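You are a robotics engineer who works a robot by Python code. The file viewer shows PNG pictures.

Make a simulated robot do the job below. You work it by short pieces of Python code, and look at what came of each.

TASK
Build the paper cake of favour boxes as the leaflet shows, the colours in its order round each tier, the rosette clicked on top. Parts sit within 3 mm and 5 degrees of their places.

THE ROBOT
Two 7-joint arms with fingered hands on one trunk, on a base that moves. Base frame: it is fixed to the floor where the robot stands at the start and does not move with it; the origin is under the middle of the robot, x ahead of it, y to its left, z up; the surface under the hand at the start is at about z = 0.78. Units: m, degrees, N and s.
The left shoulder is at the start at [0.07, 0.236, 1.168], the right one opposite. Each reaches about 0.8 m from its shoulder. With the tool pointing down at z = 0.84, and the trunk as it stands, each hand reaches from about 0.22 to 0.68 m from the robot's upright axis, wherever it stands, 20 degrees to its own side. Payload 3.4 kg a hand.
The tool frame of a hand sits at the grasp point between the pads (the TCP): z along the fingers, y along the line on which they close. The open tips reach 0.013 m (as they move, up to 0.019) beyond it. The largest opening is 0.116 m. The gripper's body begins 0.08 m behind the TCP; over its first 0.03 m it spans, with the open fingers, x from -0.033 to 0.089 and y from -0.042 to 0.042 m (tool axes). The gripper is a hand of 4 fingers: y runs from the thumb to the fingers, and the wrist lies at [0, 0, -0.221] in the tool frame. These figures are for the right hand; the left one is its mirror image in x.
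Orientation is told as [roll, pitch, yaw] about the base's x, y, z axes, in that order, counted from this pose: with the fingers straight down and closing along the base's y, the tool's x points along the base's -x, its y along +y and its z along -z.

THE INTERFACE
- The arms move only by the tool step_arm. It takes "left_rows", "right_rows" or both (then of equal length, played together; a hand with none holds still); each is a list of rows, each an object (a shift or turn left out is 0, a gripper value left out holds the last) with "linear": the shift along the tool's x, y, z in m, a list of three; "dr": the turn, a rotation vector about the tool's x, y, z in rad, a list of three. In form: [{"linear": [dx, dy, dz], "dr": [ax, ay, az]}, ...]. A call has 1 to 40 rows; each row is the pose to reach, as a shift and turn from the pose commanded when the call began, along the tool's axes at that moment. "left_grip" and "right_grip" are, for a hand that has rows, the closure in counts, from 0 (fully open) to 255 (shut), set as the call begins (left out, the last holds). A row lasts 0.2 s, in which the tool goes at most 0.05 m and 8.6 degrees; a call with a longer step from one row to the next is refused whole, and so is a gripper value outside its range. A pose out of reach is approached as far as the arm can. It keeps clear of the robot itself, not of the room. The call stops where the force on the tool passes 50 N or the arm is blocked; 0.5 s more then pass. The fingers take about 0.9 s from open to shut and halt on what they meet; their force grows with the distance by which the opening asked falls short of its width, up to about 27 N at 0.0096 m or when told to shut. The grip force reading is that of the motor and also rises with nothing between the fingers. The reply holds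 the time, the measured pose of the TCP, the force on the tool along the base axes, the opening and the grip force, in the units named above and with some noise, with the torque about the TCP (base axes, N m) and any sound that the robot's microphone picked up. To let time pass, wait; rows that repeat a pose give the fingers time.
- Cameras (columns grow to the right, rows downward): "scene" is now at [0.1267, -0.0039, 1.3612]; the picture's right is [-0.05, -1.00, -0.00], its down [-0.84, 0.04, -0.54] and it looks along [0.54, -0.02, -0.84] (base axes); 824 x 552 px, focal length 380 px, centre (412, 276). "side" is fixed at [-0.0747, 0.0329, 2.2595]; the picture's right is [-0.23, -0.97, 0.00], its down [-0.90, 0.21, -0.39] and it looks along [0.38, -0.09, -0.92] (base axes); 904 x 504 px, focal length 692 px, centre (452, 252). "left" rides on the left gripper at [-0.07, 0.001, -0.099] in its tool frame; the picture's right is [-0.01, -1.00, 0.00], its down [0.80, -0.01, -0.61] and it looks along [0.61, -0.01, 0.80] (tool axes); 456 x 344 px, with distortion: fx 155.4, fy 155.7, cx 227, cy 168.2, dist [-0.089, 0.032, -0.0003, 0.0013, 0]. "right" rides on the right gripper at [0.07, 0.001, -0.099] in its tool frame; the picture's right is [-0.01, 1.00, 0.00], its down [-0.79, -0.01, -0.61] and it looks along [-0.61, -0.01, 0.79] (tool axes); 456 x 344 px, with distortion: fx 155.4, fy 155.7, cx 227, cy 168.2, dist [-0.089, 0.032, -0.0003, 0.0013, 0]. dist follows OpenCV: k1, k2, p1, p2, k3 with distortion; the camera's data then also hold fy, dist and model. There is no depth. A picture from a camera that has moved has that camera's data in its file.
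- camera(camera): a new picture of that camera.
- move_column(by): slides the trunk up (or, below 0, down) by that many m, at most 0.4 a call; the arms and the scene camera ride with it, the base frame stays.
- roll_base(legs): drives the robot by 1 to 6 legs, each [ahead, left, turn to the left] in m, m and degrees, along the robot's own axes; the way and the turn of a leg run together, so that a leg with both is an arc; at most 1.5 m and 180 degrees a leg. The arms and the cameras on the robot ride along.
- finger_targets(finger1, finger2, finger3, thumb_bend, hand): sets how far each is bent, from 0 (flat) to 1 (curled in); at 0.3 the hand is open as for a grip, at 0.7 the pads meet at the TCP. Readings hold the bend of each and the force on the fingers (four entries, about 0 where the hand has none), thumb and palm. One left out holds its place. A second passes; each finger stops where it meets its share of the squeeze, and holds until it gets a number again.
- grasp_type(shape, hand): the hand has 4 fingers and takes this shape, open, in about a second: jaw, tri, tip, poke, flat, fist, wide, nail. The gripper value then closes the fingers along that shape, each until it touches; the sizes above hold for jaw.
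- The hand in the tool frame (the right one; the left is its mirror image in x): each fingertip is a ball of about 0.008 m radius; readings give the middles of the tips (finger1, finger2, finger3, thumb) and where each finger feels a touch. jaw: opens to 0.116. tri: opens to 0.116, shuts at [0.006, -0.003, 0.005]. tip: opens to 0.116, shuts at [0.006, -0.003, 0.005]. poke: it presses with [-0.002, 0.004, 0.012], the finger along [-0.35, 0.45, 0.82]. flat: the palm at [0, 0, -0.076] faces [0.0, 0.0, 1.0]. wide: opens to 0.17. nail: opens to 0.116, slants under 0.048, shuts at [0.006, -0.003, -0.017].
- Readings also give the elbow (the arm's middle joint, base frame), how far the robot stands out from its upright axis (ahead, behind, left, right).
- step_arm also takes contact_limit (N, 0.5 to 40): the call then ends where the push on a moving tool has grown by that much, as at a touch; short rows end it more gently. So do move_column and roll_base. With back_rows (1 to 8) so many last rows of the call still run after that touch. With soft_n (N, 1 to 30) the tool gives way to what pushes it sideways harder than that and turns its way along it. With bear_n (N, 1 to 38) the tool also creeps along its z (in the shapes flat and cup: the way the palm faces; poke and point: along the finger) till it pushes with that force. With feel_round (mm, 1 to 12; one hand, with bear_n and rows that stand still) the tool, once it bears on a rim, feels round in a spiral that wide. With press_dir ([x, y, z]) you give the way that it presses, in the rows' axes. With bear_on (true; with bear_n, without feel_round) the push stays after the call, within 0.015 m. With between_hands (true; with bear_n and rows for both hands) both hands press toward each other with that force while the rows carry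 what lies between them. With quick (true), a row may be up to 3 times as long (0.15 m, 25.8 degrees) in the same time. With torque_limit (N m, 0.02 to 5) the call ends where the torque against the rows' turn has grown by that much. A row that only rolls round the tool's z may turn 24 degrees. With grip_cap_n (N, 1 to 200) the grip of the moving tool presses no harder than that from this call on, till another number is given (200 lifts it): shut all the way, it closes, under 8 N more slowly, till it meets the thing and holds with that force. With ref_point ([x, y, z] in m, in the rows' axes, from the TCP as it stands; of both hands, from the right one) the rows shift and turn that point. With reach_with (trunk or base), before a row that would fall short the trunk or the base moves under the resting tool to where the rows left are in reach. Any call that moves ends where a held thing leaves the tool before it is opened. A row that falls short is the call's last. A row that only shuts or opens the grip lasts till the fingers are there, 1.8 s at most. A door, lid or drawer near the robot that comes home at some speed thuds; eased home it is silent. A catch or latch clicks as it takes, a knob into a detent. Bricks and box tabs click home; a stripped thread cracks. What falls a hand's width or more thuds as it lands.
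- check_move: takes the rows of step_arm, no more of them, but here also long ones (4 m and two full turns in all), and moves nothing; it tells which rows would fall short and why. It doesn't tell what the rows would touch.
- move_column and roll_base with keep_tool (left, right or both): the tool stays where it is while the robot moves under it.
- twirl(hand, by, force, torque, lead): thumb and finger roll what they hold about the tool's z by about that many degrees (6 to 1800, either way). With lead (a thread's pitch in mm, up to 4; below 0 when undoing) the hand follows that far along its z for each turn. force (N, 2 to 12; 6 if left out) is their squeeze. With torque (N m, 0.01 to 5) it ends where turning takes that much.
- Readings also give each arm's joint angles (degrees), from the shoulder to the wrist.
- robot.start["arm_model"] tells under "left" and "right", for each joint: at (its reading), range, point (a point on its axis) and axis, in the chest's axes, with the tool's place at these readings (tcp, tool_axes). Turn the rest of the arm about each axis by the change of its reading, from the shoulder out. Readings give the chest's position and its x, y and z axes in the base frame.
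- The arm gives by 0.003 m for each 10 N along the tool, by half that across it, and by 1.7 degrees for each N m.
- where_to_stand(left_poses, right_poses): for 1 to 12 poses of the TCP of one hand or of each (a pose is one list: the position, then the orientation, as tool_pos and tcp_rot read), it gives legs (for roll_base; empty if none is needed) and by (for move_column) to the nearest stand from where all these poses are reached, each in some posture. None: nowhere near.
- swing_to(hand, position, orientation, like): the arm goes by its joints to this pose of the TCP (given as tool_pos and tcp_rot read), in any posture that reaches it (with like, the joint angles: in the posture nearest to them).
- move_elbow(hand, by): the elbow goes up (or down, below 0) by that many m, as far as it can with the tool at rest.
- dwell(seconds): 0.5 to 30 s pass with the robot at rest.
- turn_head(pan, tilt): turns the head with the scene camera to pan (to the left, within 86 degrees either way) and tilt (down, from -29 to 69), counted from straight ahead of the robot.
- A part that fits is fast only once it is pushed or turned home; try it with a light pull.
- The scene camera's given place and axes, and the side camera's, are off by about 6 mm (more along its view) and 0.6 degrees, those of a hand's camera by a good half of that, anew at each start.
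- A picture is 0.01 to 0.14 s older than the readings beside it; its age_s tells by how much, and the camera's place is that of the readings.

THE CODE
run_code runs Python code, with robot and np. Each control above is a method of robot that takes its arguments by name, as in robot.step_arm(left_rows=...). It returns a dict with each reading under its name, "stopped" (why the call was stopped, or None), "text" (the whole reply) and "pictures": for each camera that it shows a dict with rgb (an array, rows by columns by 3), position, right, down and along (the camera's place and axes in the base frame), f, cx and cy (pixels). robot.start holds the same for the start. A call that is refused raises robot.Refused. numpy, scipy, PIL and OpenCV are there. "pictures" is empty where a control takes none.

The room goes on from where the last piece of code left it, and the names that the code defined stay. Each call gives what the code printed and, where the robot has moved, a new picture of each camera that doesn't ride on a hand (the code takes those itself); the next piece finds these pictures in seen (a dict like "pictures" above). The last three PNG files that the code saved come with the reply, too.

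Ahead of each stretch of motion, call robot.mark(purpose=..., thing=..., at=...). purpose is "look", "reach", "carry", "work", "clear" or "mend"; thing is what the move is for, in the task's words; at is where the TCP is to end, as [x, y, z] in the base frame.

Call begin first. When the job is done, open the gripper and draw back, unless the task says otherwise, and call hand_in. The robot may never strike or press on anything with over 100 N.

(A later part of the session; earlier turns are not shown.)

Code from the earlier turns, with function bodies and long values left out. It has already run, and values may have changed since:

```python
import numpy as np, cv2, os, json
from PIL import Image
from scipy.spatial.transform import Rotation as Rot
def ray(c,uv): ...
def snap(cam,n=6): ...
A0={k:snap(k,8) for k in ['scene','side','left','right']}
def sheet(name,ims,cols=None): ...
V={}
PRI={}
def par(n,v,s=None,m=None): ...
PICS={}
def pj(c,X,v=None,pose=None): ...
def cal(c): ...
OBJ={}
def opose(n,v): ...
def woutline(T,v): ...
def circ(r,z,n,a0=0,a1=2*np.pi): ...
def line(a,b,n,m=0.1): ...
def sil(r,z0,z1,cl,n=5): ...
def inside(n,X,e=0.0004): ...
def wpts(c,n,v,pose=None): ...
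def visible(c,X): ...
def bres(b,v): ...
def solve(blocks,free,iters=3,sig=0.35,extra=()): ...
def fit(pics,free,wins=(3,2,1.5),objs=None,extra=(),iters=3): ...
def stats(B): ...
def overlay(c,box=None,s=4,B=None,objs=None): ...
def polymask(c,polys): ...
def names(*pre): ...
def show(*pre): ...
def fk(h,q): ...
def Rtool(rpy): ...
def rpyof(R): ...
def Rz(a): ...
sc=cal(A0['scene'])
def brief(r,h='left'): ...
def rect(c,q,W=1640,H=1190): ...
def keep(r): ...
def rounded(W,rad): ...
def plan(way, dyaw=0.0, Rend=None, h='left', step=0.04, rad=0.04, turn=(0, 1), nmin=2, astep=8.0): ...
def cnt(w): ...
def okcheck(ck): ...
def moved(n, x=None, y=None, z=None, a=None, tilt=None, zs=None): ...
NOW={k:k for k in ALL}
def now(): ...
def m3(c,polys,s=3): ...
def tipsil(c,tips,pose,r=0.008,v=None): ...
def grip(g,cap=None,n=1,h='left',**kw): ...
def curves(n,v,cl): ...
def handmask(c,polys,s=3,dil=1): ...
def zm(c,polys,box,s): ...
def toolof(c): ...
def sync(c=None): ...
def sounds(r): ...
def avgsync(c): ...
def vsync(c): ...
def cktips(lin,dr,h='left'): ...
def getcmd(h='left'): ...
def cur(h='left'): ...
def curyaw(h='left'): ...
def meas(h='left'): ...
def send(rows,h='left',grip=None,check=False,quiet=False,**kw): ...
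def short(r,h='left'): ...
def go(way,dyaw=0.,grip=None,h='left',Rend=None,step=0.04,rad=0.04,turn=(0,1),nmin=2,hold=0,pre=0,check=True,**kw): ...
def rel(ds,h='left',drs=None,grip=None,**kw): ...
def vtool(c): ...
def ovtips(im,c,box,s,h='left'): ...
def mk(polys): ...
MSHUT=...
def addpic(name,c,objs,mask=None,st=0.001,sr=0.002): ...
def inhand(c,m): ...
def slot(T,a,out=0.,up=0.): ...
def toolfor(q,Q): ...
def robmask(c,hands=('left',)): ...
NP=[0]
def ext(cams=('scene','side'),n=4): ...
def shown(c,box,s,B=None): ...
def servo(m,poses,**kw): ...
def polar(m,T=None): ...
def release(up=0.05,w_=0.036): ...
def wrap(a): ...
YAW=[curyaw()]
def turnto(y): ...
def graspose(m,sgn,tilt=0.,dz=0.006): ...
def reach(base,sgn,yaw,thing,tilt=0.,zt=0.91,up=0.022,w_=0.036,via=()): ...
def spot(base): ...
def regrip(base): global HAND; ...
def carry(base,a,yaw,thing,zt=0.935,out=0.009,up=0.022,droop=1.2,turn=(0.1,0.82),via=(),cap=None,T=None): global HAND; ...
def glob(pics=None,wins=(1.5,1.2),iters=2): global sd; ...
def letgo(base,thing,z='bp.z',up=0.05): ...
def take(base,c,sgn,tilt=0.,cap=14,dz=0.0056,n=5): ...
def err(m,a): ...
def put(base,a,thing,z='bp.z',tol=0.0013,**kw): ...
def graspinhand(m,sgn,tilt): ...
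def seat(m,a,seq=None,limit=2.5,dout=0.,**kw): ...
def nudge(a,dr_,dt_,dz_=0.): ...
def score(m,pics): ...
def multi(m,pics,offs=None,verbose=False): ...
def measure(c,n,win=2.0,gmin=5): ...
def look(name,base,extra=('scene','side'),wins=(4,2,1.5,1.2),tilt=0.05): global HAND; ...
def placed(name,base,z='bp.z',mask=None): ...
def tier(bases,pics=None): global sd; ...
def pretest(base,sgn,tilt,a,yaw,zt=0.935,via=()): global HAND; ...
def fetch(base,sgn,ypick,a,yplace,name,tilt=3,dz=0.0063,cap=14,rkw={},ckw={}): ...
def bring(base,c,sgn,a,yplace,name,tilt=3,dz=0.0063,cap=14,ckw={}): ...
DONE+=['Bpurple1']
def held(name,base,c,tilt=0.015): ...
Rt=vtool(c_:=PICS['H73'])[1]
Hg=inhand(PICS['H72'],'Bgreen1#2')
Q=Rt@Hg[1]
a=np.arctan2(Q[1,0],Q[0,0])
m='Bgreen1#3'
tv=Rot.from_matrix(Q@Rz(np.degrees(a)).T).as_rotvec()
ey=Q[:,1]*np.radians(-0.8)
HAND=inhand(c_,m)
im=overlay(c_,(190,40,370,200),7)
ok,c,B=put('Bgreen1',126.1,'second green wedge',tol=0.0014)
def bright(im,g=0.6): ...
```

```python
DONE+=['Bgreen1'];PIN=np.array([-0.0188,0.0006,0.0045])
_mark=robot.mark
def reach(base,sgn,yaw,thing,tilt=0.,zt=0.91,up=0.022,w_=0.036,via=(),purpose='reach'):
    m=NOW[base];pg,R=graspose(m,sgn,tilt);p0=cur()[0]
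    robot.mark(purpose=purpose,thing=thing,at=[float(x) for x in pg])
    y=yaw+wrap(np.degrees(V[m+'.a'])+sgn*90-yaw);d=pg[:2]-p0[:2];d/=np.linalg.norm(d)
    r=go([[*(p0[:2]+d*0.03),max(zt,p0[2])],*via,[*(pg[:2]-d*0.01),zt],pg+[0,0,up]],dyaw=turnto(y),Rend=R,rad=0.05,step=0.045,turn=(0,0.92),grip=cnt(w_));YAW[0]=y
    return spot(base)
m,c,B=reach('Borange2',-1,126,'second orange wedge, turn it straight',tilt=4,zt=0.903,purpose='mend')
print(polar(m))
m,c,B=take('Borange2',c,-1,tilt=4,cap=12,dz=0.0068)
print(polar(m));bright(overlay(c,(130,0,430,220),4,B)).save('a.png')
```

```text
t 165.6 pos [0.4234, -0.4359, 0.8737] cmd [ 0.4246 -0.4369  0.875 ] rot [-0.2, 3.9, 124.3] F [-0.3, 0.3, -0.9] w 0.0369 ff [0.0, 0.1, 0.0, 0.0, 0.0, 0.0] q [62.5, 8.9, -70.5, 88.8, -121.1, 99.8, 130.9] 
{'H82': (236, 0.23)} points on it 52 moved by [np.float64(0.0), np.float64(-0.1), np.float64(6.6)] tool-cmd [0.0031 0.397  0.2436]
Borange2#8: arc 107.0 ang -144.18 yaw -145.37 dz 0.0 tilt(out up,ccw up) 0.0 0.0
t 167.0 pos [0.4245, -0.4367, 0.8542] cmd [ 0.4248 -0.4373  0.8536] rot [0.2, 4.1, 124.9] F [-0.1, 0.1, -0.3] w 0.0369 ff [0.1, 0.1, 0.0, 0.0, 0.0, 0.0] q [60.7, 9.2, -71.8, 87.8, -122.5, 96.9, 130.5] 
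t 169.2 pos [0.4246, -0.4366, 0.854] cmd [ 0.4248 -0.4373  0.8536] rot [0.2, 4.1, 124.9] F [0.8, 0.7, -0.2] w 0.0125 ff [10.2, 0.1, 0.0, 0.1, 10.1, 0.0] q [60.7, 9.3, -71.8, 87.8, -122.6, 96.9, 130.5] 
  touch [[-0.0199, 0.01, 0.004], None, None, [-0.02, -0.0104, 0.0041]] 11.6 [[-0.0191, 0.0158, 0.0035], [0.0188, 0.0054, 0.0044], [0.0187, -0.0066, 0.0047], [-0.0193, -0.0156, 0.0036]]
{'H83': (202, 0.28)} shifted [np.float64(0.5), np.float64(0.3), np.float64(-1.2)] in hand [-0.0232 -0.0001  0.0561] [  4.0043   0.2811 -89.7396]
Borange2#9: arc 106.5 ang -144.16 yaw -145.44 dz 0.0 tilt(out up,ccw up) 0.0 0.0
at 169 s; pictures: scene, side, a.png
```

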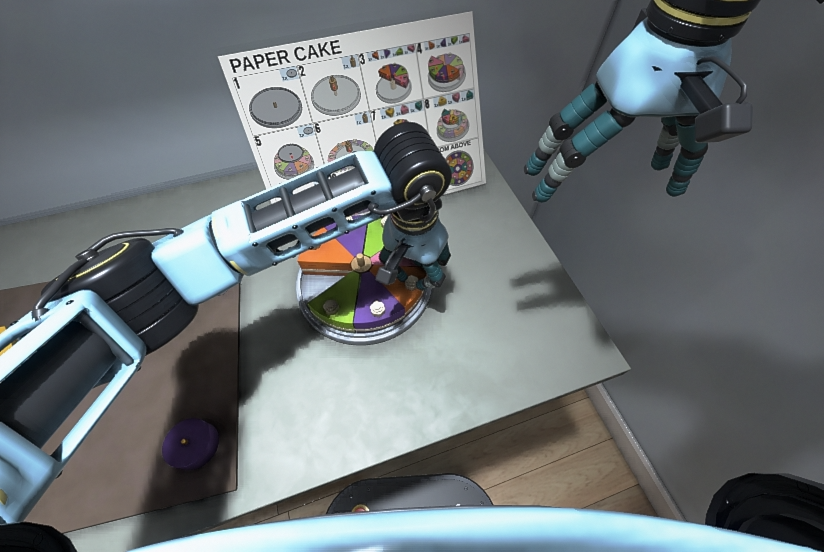

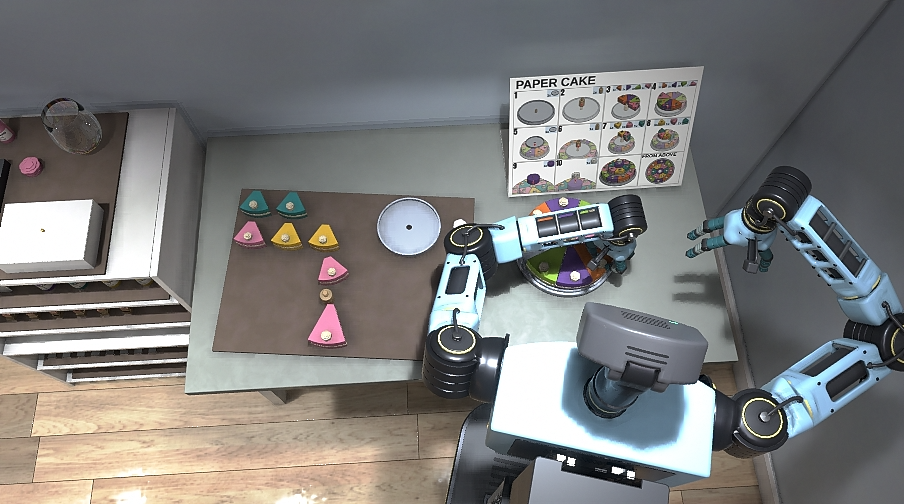

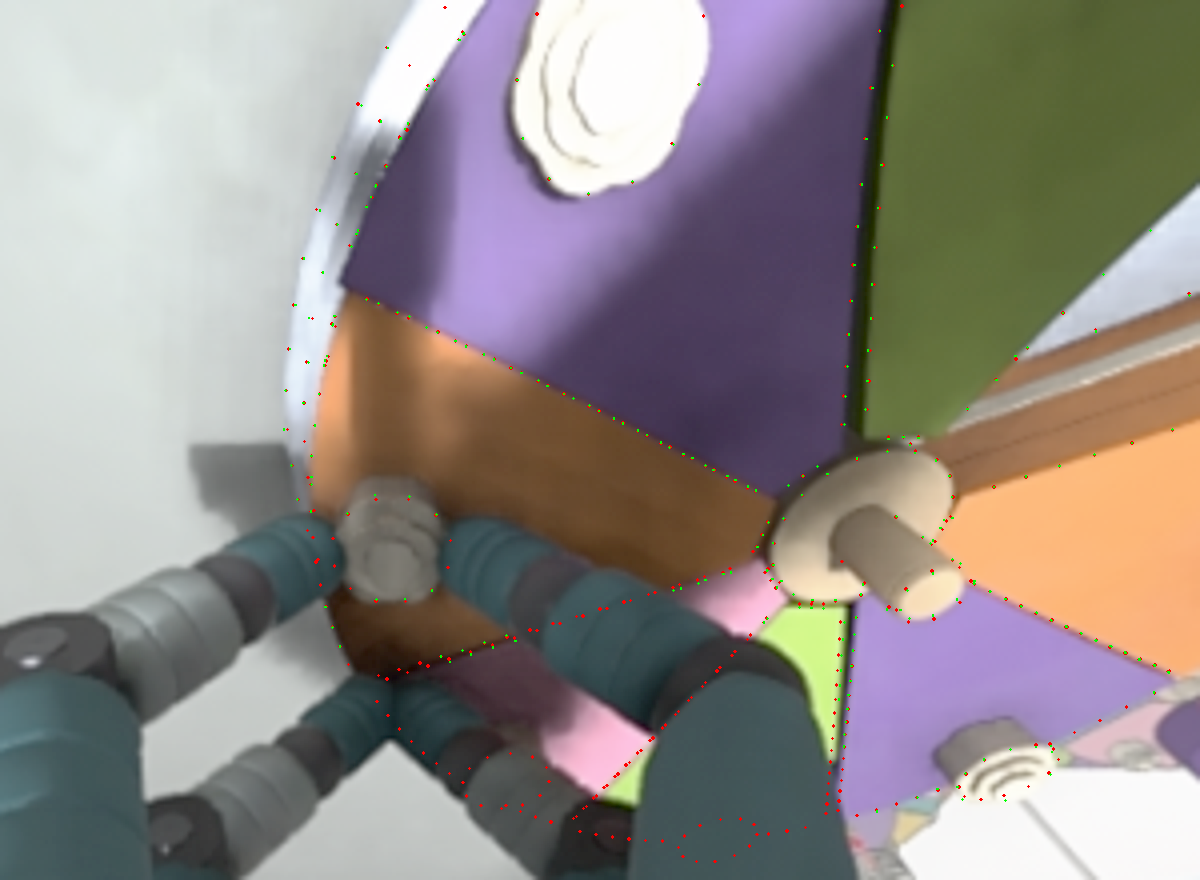

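```python
q,Q=opose(m,V)
r=servo(m,[(q+[0,0,0.0001],Rz(0.9)@Q),(q+[0,0,0.0001],Rz(1.8)@Q),(q+[0,0,0.0001],Rz(1.8)@Q)])
def ring(bases,mask,z=None):
    # hand, scene and side pictures; the named parts are fitted anew
    NP[0]+=1;nm=f'H{NP[0]}';c=snap('left',8);ms=[moved(NOW[b],z=z) for b in bases];addpic(nm,c,now(),mask=mask);X=ext()
    fit([nm]+X,names(nm,*X),wins=(3,2,1.5),objs=[o for o in now() if o not in ms],iters=2)
    for m in ms: fit([nm]+X,names(m),wins=(3,),objs=[m],iters=2);multi(m,[nm]+X)
    sd,B=fit([nm]+X,names(nm,*ms,*X),wins=(1.5,1.2),iters=2)
    for m in ms: print('  ',polar(m) if OBJ[m]['typ'] in('B','S') else {k:round(V[k],4) for k in names(m)})
    return c,X,B
c,X,B=ring(['Borange2','Bpurple1','Bgreen1'],MSHUT)
bright(overlay(c,(130,0,430,220),4,B)).save('a.png')
```

```text
t 170.0 pos [0.4248, -0.4364, 0.8544] cmd [ 0.4253 -0.437   0.8537] rot [0.2, 3.9, 126.4] F [0.0, -0.6, -0.1] w 0.0112 ff [4.5, 0.0, 0.1, 0.1, 4.8, 0.1] q [60.6, 9.2, -71.6, 87.7, -122.7, 97.2, 132.0] 
   Borange2#10: arc 106.8 ang -144.33 yaw -145.18 dz 0.0 tilt(out up,ccw up) 0.0 0.0
   Bpurple1#7: arc 106.4 ang 171.53 yaw 169.72 dz 0.0 tilt(out up,ccw up) 0.0 0.0
   Bgreen1#6: arc 106.1 ang 126.09 yaw 126.24 dz 0.0 tilt(out up,ccw up) 0.0 0.0
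at 170 s; pictures: scene, side, a.png
```

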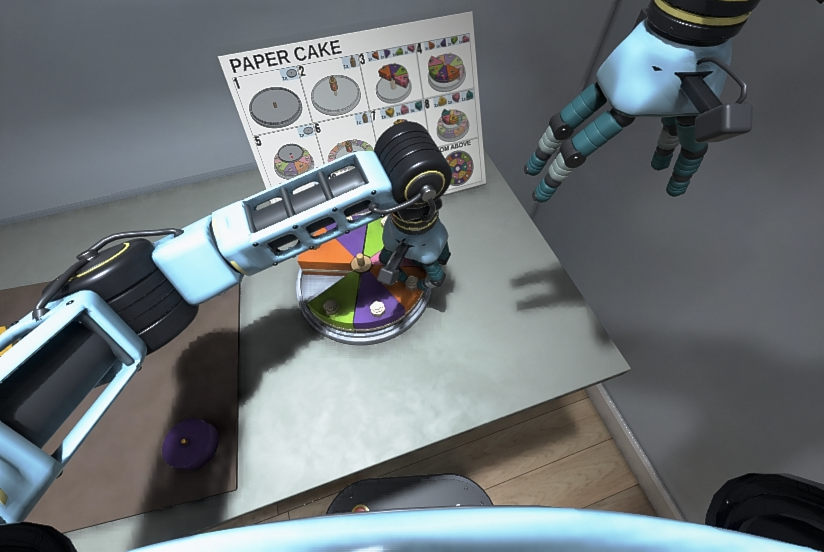

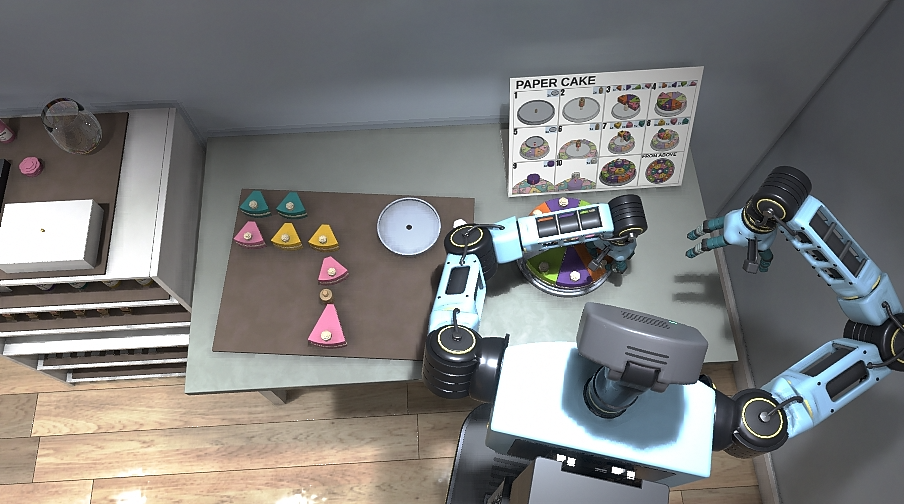

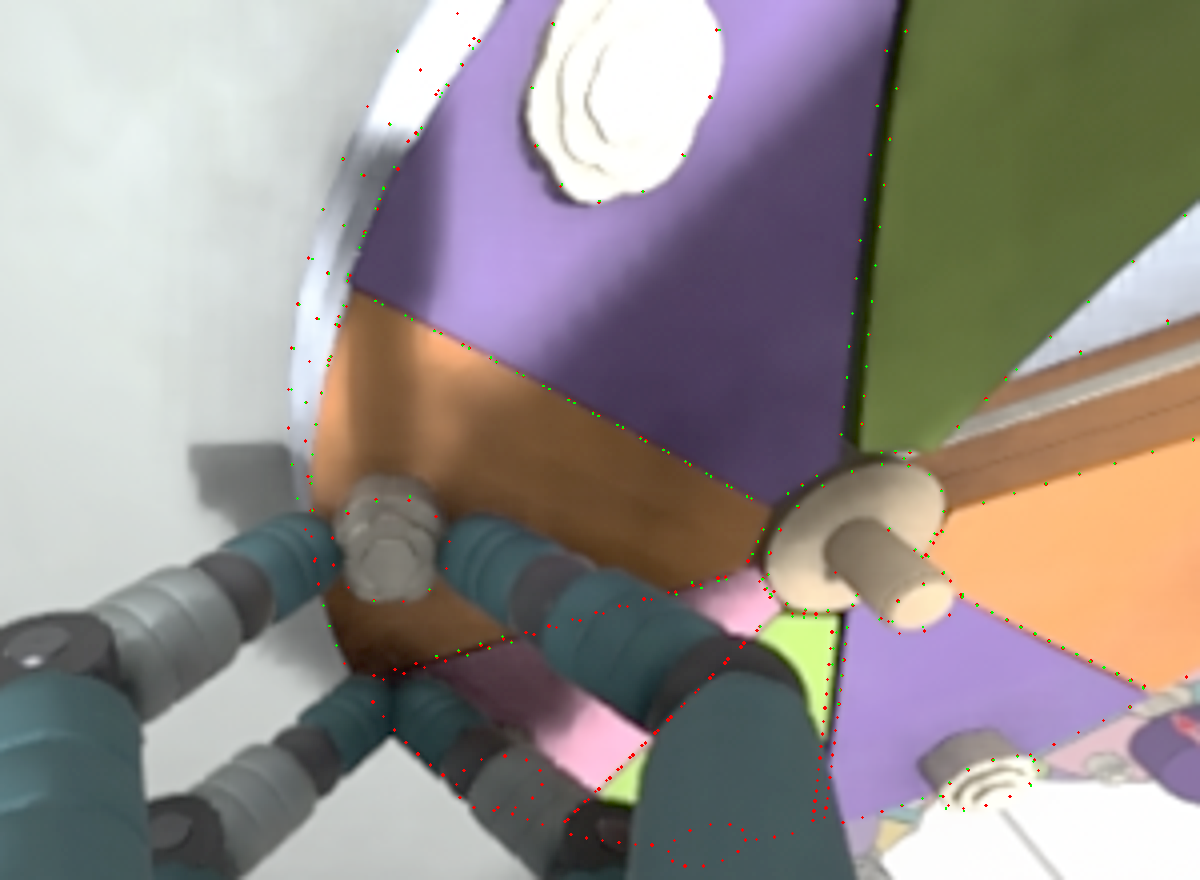

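```python
m=NOW['Borange2'];q,Q=opose(m,V)
r=servo(m,[(q,Rz(0.5)@Q),(q,Rz(1.1)@Q),(q,Rz(1.7)@Q),(q,Rz(1.7)@Q)],grip_cap_n=18,grip=255)
c,X,B=ring(['Borange2','Bpurple1','Bgreen1'],MSHUT)
```

```text
t 171.4 pos [0.4263, -0.4378, 0.8541] cmd [ 0.4257 -0.4366  0.8537] rot [0.1, 4.1, 128.3] F [0.8, -0.4, -0.3] w 0.0117 ff [7.5, 0.1, 0.0, 0.0, 7.6, 0.0] q [60.6, 9.0, -71.5, 87.5, -123.2, 97.4, 133.8] 
   Borange2#11: arc 106.6 ang -143.60 yaw -143.13 dz 0.0 tilt(out up,ccw up) 0.0 0.0
   Bpurple1#8: arc 106.6 ang 171.33 yaw 170.93 dz 0.0 tilt(out up,ccw up) 0.0 0.0
   Bgreen1#7: arc 106.1 ang 126.13 yaw 126.25 dz 0.0 tilt(out up,ccw up) 0.0 0.0
at 171 s; pictures: scene, side
```

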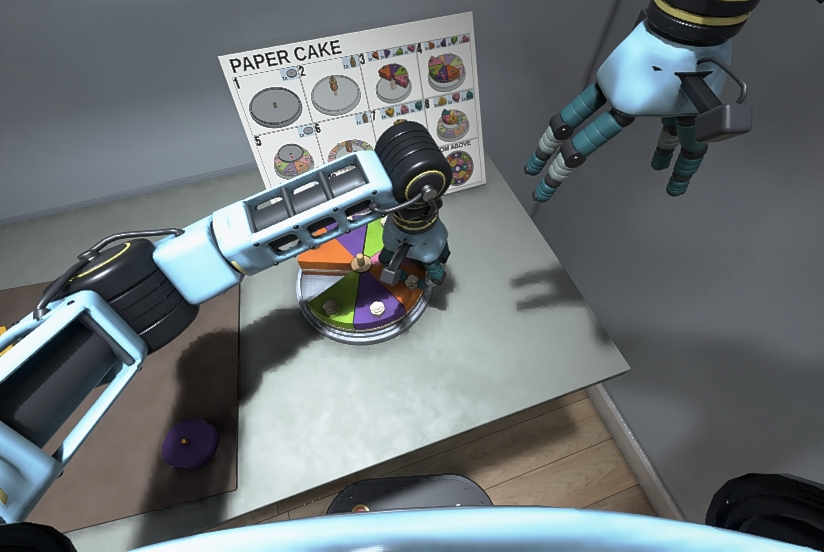

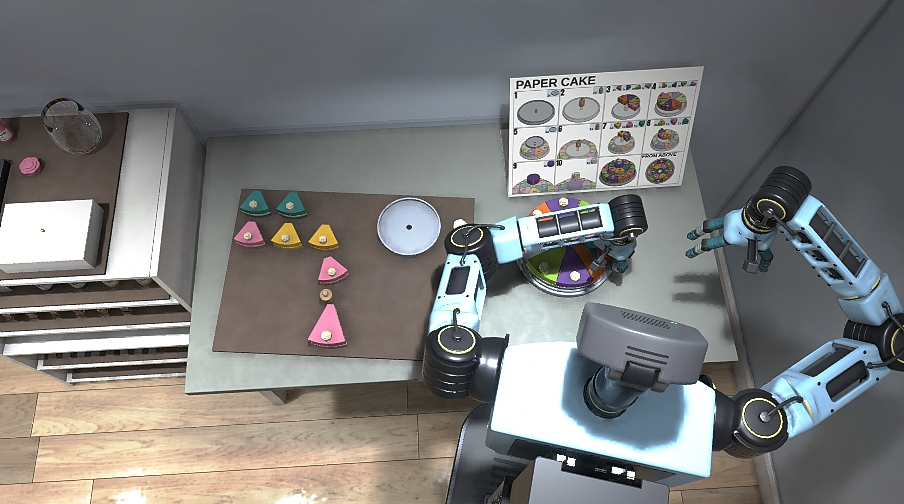

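```python
m,c,X,B=letgo('Borange2','second orange wedge')
m=fetch('Bpink1',-1,75,81,-9,'second pink wedge of the lower tier',tilt=4,dz=0.0066,cap=16,rkw={'via':[[0.47,0.0,0.91]]},ckw={'via':[[0.47,0.03,0.935]]})
```

```text
t 174.3 pos [0.4255, -0.4366, 0.9049] cmd [ 0.4257 -0.4366  0.9037] rot [0.1, 4.1, 128.2] F [0.9, -0.4, 0.0] w 0.037 ff [0.0, 0.1, 0.0, 0.0, 0.1, 0.0] q [64.7, 8.4, -68.1, 89.9, -119.3, 103.2, 135.4] 
{'H90': (267, 0.22), 'X91sc': (326, 0.25), 'X92si': (622, 0.13)}
Borange2#12: arc 106.9 ang -143.50 yaw -142.89 dz 0.0 tilt(out up,ccw up) 0.0 0.0
t 178.9 pos [0.3844, 0.1811, 0.8683] cmd [0.3851 0.1796 0.8671] rot [0.1, 4.0, 74.4] F [0.1, -1.0, 0.0] w 0.037 ff [0.1, 0.1, 0.1, 0.0, 0.0, 0.0] q [57.6, 138.6, -93.5, 127.7, -80.2, 55.8, -6.4] 
{'H93': (245, 0.16)} points on it 52 moved by [np.float64(-0.2), np.float64(-0.1), np.float64(2.8)] tool-cmd [1.0315 1.1166 1.0228]
   Borange1#10: arc 106.5 ang 36.07 yaw 36.36 dz 0.0 tilt(out up,ccw up) 0.0 0.0
   Bpurple2#11: arc 106.4 ang -8.10 yaw -8.81 dz 0.0 tilt(out up,ccw up) 0.0 0.0
   Bgreen2#10: arc 106.3 ang -54.64 yaw -53.97 dz 0.0 tilt(out up,ccw up) 0.0 0.0
   Bpink2#9: arc 105.9 ang -98.95 yaw -98.82 dz 0.0 tilt(out up,ccw up) 0.0 0.0
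   Borange2#13: arc 106.7 ang -143.31 yaw -142.47 dz 0.0 tilt(out up,ccw up) 0.0 0.0
   Bpurple1#9: arc 106.5 ang 172.15 yaw 171.43 dz 0.0 tilt(out up,ccw up) 0.0 0.0
   Bgreen1#8: arc 106.3 ang 126.01 yaw 126.32 dz 0.0 tilt(out up,ccw up) 0.0 0.0
18 every row is in reach
t 180.3 pos [0.3851, 0.1788, 0.8451] cmd [0.384  0.1784 0.8447] rot [0.1, 4.1, 74.4] F [-0.4, -0.5, -0.3] w 0.037 ff [0.1, 0.0, 0.0, 0.1, 0.1, 0.0] q [56.7, 135.7, -97.0, 126.8, -83.0, 51.9, -4.7] 
t 182.8 pos [0.3851, 0.1786, 0.8449] cmd [0.384  0.1784 0.8447] rot [0.1, 4.1, 74.4] F [0.2, 0.3, -0.2] w 0.013 ff [12.4, 0.0, 0.0, 0.0, 12.4, 0.0] q [56.7, 135.6, -97.0, 126.8, -83.0, 51.9, -4.6] 
  touch [[-0.0207, 0.0088, 0.0034], None, None, [-0.0199, -0.0112, 0.0036]] 15.3 [[-0.0182, 0.0143, 0.0037], [0.0189, 0.0046, 0.0043], [0.0197, -0.0051, 0.004], [-0.0177, -0.017, 0.0038]]
{'H96': (205, 0.22)} shifted [np.float64(1.8), np.float64(0.5), np.float64(-4.3)] in hand [-0.0242 -0.0009  0.0556] [  4.0976   0.0674 -89.9849]
t 187.4 pos [0.4845, -0.2658, 0.8757] cmd [ 0.4839 -0.266   0.875 ] rot [-0.4, 4.1, -9.0] F [0.0, -0.2, 0.1] w 0.0129 ff [12.8, 0.1, 0.0, 0.1, 13.0, 0.0] q [62.4, 42.5, -69.5, 107.4, -104.9, 97.2, -13.2] 
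{'H97': (219, 0.21), 'X98sc': (528, 0.17), 'X99si': (680, 0.15)} [52, 52, 52, 52, 49, 33] sd [0.4, 0.2, 0.3, 1.8, 5.0, 7.5]
  tool [ 0.4832 -0.2668  0.8755] in hand [-0.0263 -0.0008  0.0549] [  4.6583  -0.362  -90.0032]
   Bpink1#3: arc 113.8 ang 80.02 yaw 81.00 dz 22.9 tilt(out up,ccw up) -0.1 -0.6
at 187 s; pictures: scene, side, b.png, a.png
```

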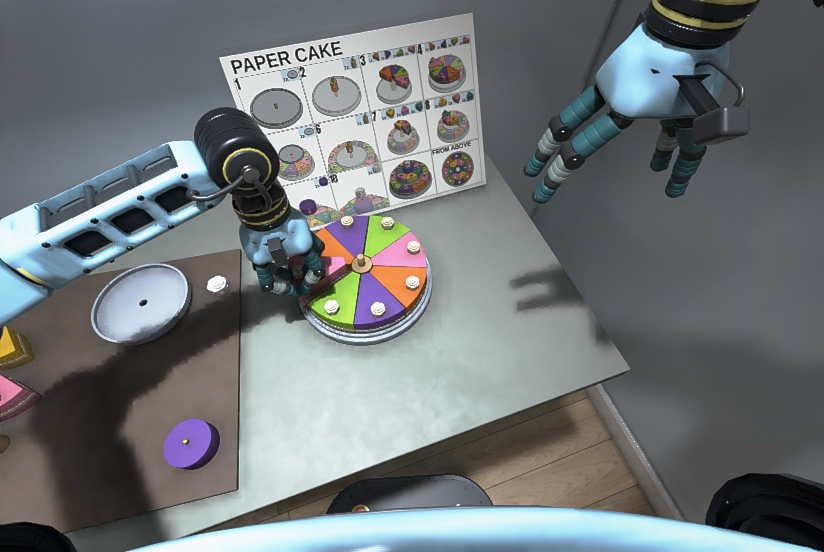

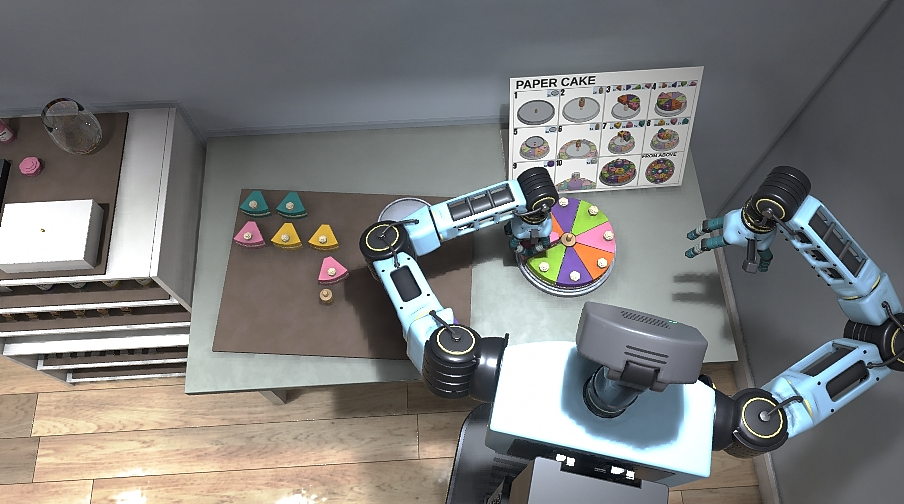

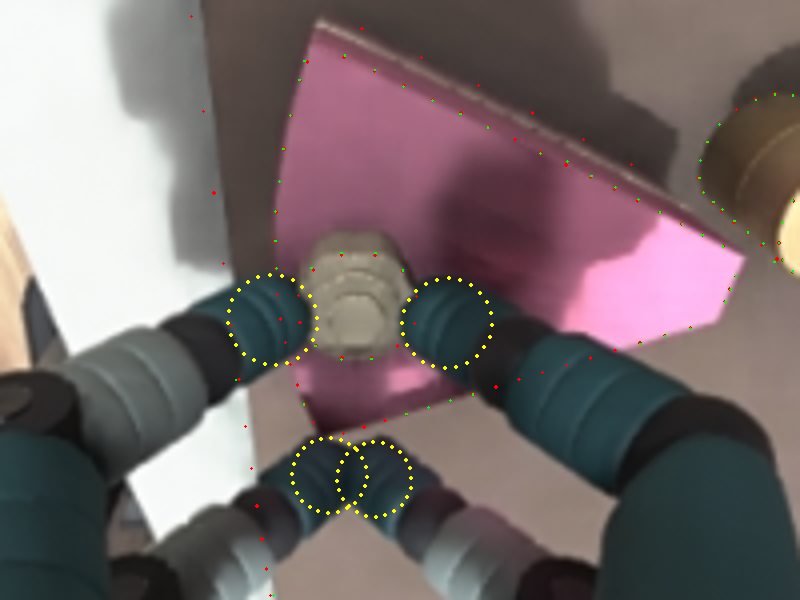

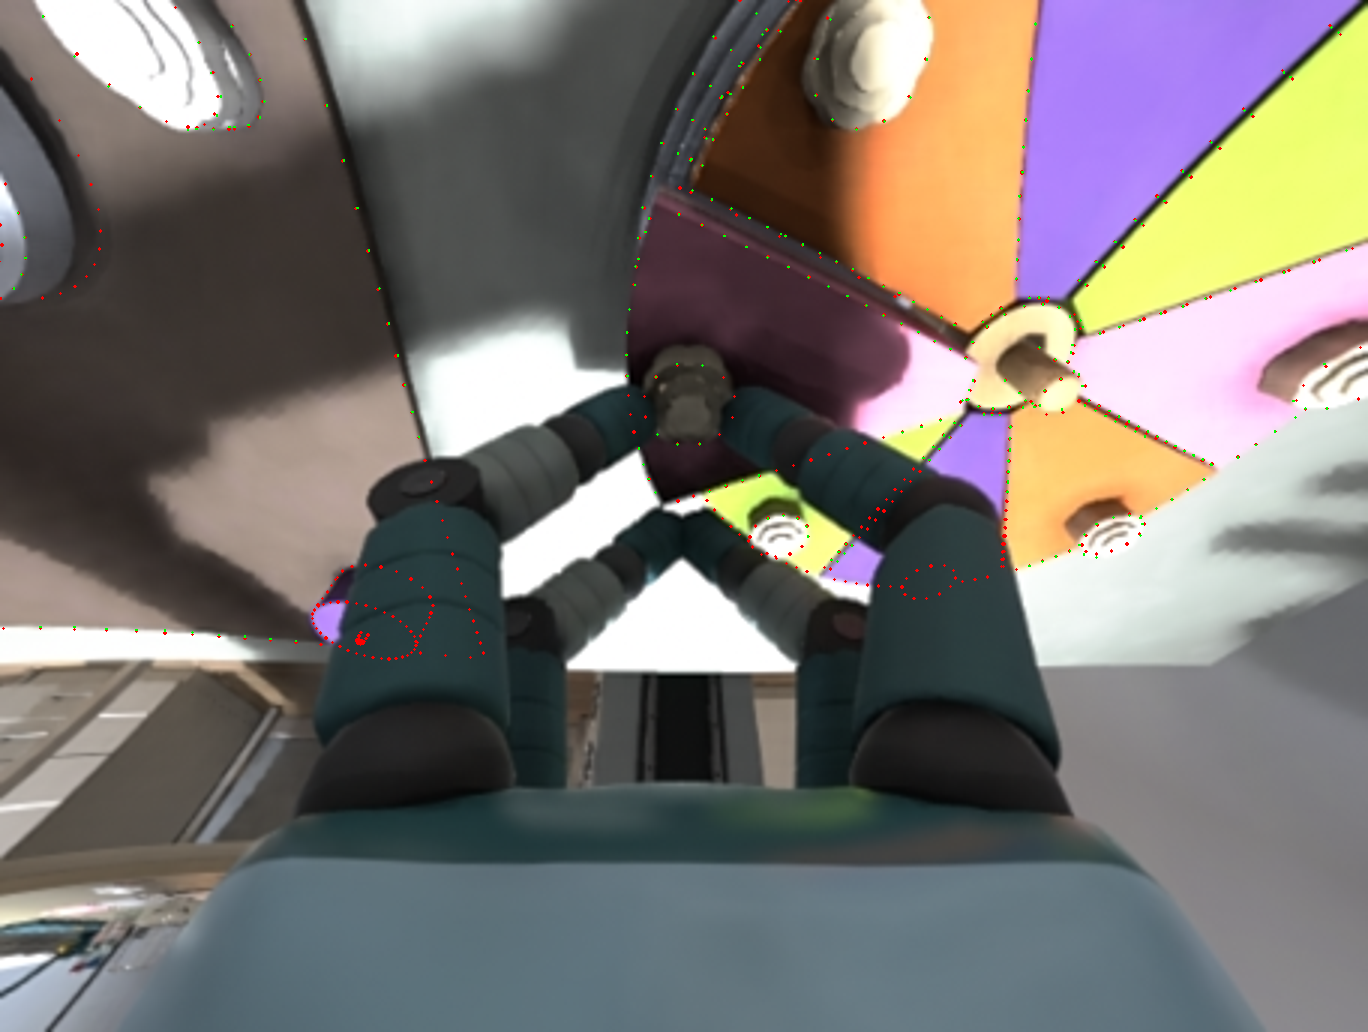

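```python
ok,c,B=put('Bpink1',81.3,'second pink wedge',tol=0.0014,grip_cap_n=10)
bright(overlay(c,(130,0,430,220),4,B)).save('a.png')
```

```text
t 189.8 pos [0.4803, -0.274, 0.8526] cmd [ 0.4809 -0.2737  0.8515] rot [-0.4, 4.0, -9.0] F [-0.5, 0.0, 0.1] w 0.0126 ff [8.4, 0.0, 0.0, 0.1, 8.2, 0.0] q [60.7, 41.0, -71.2, 105.6, -107.4, 94.8, -13.4] 
{'H100': (220, 0.23), 'X101sc': (481, 0.18), 'X102si': (673, 0.15)} [50, 50, 50, 50, 50, 25] sd [0.4, 0.2, 0.4, 1.8, 5.6, 8.7]
  tool [ 0.481  -0.2732  0.8529] in hand [-0.0265 -0.0008  0.0552] [  4.6702  -0.2545 -89.994 ]
   Bpink1#4: arc 107.1 ang 80.56 yaw 81.00 dz 0.0 tilt(out up,ccw up) -0.2 -0.7
  err mm [ 1.256  -0.807   0.0217] (np.float64(-0.2986648705593211), np.float64(0.739845960625502))
t 192.8 pos [0.4811, -0.2739, 0.9019] cmd [ 0.4809 -0.2737  0.9015] rot [-0.5, 4.0, -9.0] F [0.6, -0.4, 0.7] w 0.0379 ff [0.0, 0.1, 0.0, 0.0, 0.0, 0.1] q [65.0, 41.2, -68.0, 107.9, -102.5, 100.4, -11.5] 
{'H103': (288, 0.29), 'X104sc': (570, 0.2), 'X105si': (659, 0.15)}
Bpink1#5: arc 107.3 ang 80.80 yaw 80.97 dz 0.0 tilt(out up,ccw up) 0.0 0.0
at 193 s; pictures: scene, side, a.png
```

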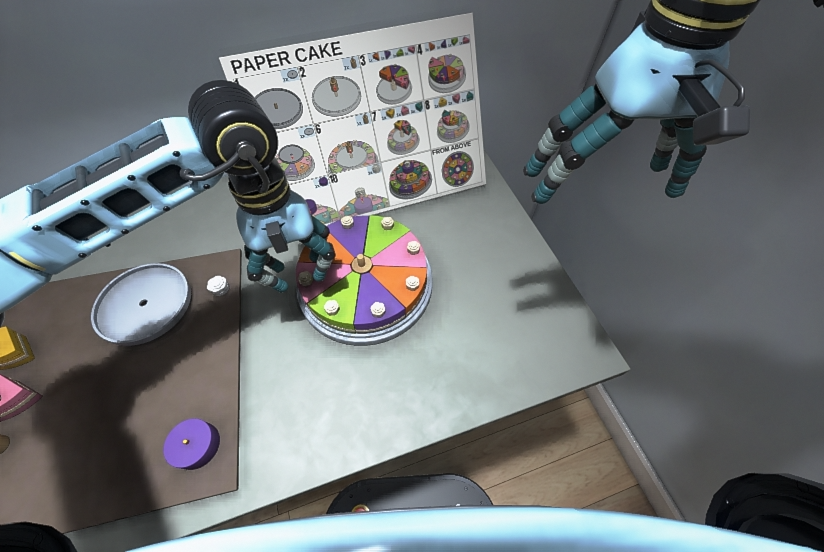

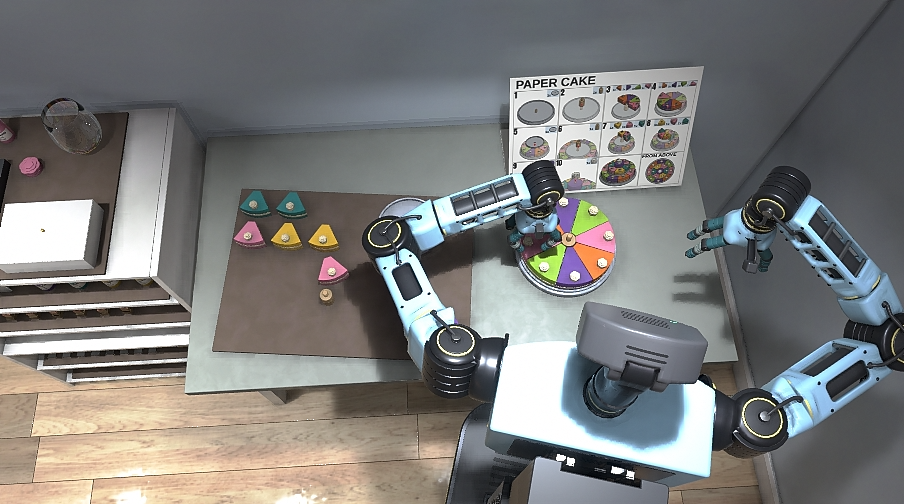

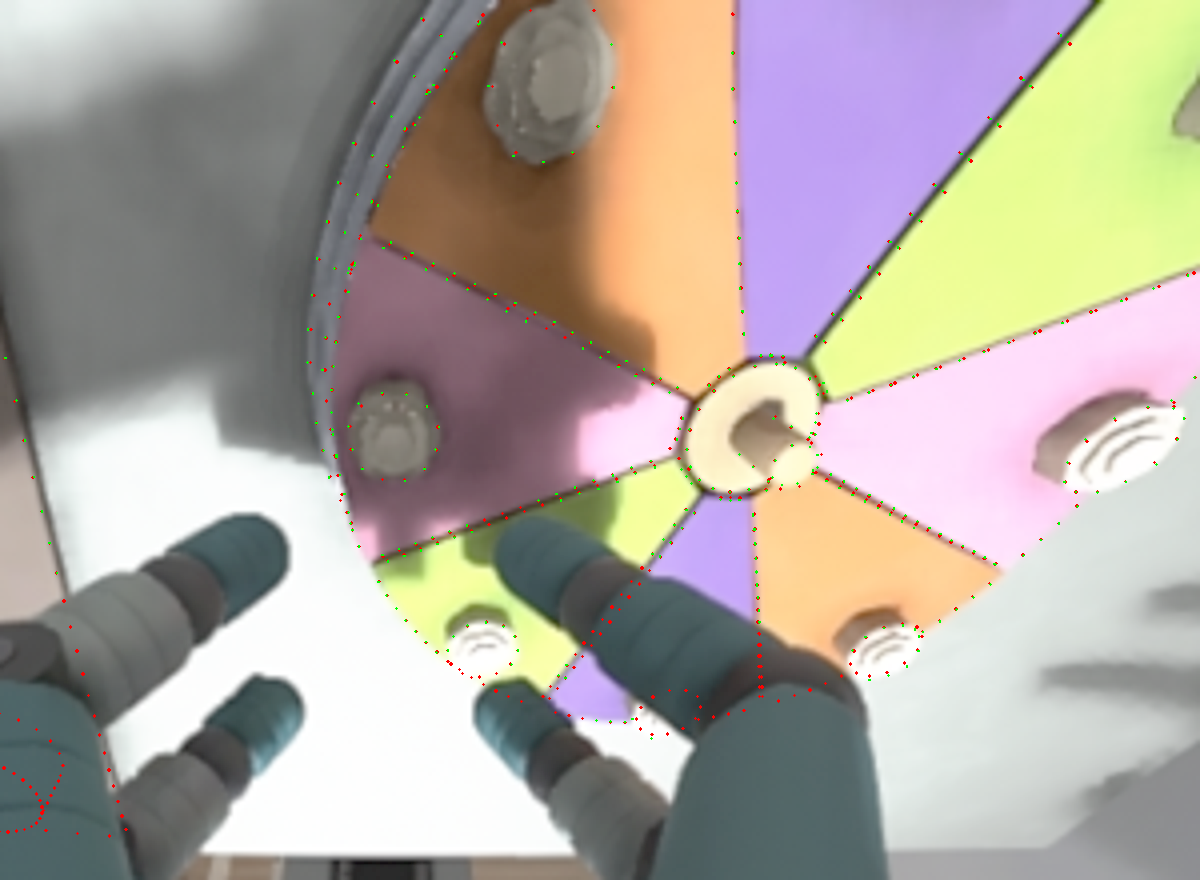

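```python
DONE+=['Bpink1']
def around(nm,n,pad=8,S=600):
    c=PICS[nm];u=pj(c,wpts(c,n,V)[0]);x0,y0=np.maximum(u.min(0)-pad,0).astype(int);x1,y1=np.minimum(u.max(0)+pad,c['rgb'].shape[1::-1]).astype(int)
    s=S/max(x1-x0,y1-y0);return bright(overlay(c,(x0,y0,x1,y1),s,objs=[n]),0.6)
sheet('a.png',[around(p,'sp') for p in['E4','E6','H10','H43','H30','Bscene']],3)
sheet('b.png',[around(p,'ros',6,500) for p in['H97','H40','H10','H19','H103','Bscene']],3)
sc=cal(A0['scene']);pt_=np.array([0.4003,-0.2128,1.0886]);Rt=Rtool([0,0.1,0])
for nm,xx,L in[('A',-0.019,[(370,385),(200,535),(105,665),(68,712)]),('B',0.019,[(450,500),(240,655),(152,775),(112,828)])]:
    for uv in L:
        d=Rt.T@ray(sc,[515+uv[0]/4.5,15+uv[1]/4.5])[0];o=Rt.T@(sc['position']-pt_);print(nm,o+d*(xx-o[0])/d[0])
```

```text
Traceback (most recent call last):
  File "code64", line 7, in <module>
    sheet('b.png',[around(p,'ros',6,500) for p in['H97','H40','H10','H19','H103','Bscene']],3)
                   ~~~~~~^^^^^^^^^^^^^^^
  File "code64", line 5, in around
    s=S/max(x1-x0,y1-y0);return bright(overlay(c,(x0,y0,x1,y1),s,objs=[n]),0.6)
                                       ~~~~~~~^^^^^^^^^^^^^^^^^^^^^^^^^^^^
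  File "code6", line 168, in overlay
    H,W=c['rgb'].shape[:2]; box=box or (0,0,W,H); im=crop(c,box,s); d=ImageDraw.Draw(im)
                                                     ~~~~^^^^^^^^^
  File "code5", line 3, in crop
    im=Image.fromarray(c['rgb']).crop(box); return im.resize((int(im.width*s),int(im.height*s)),Image.BICUBIC)
ValueError: Coordinate 'lower' is less than 'upper'
at 193 s; pictures: a.png
```

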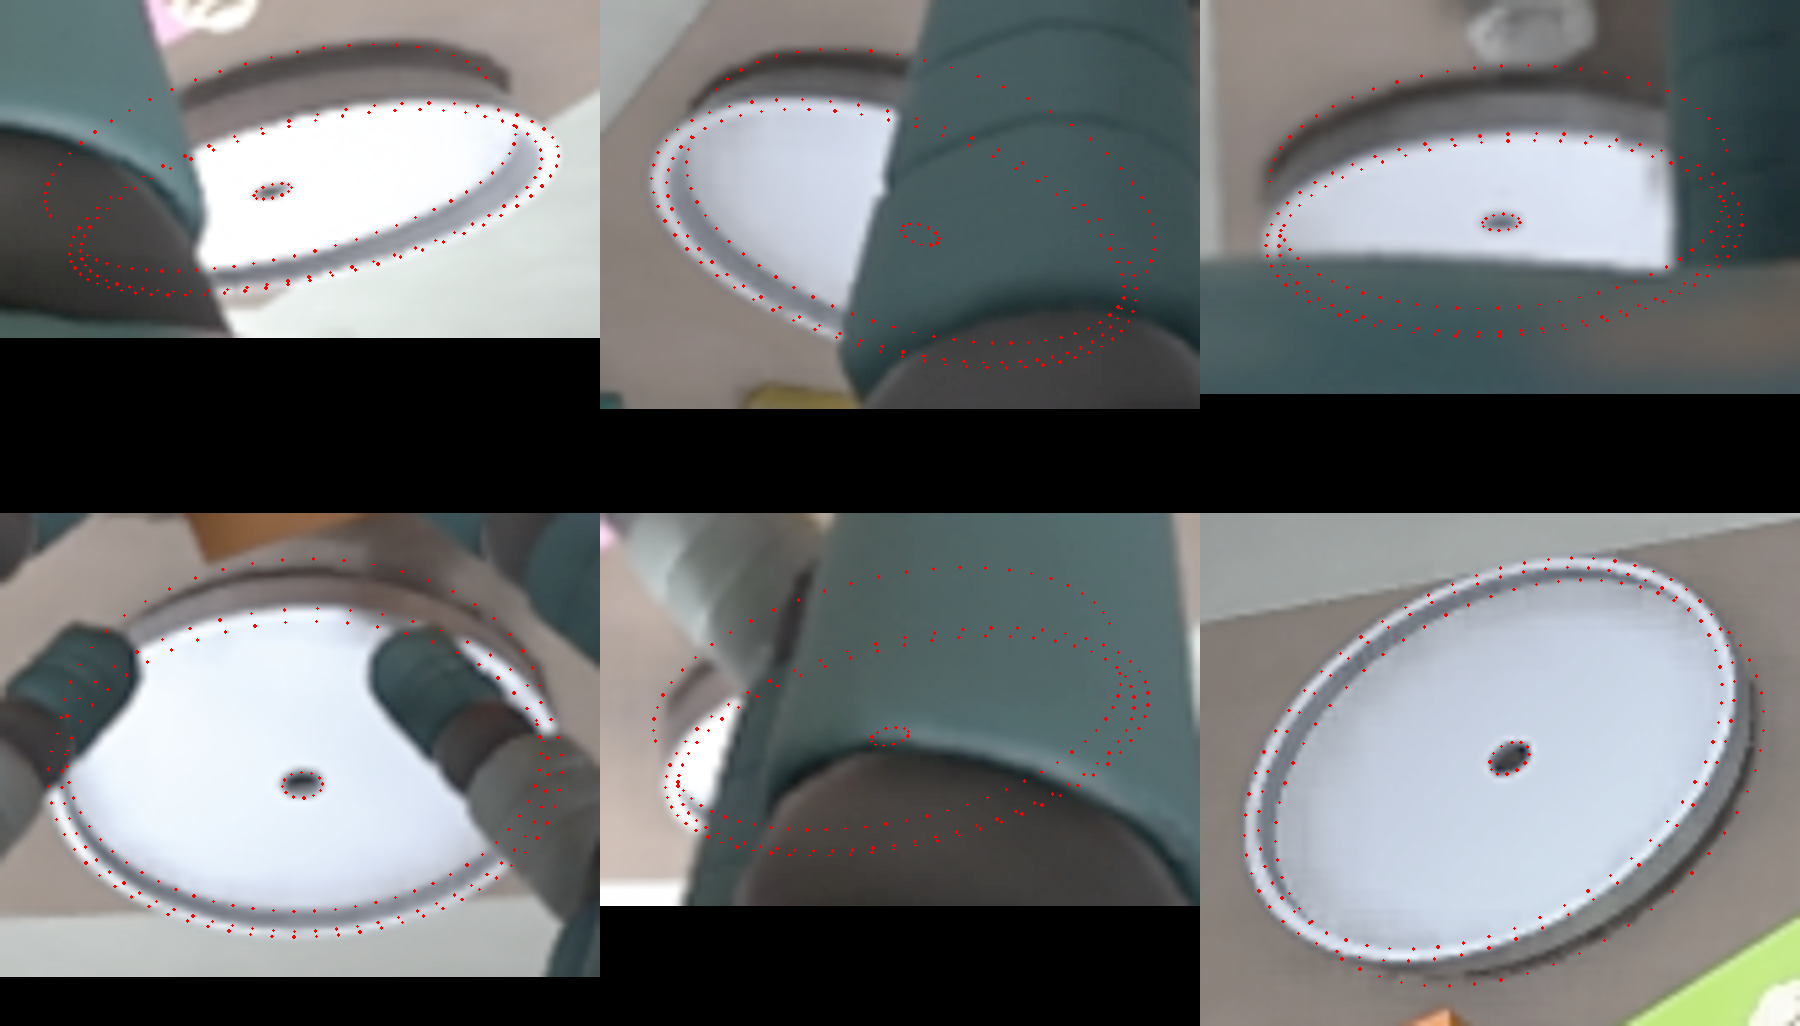

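```python
m='sp';pc=np.array([V['sp.x'],V['sp.y']]);print(pc,V['mat.z']+V['sp.h'])
robot.mark(purpose='reach',thing='small plate',at=[float(pc[0]),float(pc[1]),0.80])
r=robot.grasp_type(shape='wide',hand='left');keep(r);print(r['left_width'],r['left_fingertips'],r['left_bend'])
p0=cur()[0]
r=go([[p0[0]+0.01,p0[1]+0.04,0.905],[pc[0]-0.005,pc[1]-0.02,0.89],[*pc,0.835]],dyaw=turnto(36),Rend=Rtool([0,0,36]),grip=int(255*(1-0.160/0.17)),rad=0.05);YAW[0]=36
print(r['left_width'],r['left_fingertips'],r['left_bend'])
NP[0]+=1;nm=f'H{NP[0]}';c=snap('left',8);m=moved('sp');addpic(nm,c,now())
ovtips(overlay(c,None,3),c,(0,0,456,344),3).save('a.png')
```

```text
[ 0.6166 -0.0266] 0.8079282658193164
0.1688 [[-0.0188, 0.0925, -0.012], [0.0189, 0.0931, -0.0122], [0.0189, -0.0936, -0.0114], [-0.0183, -0.0923, -0.0134]] [0.0, 0.0, 0.0, 0.04]
t 196.9 pos [0.6166, -0.0262, 0.8351] cmd [ 0.6166 -0.0266  0.835 ] rot [0.0, 0.1, 35.8] F [-0.4, -1.0, 0.2] w 0.1603 ff [0.1, 0.0, 0.0, 0.0, 0.0, 0.0] q [51.3, 73.9, -62.3, 94.8, -100.9, 81.0, -9.8] 
0.1603 [[-0.0191, 0.0885, -0.0101], [0.0181, 0.0881, -0.0086], [0.019, -0.0889, -0.0089], [-0.0192, -0.0891, -0.009]] [0.04, 0.04, 0.04, 0.2]
at 197 s; pictures: scene, side, a.png
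```

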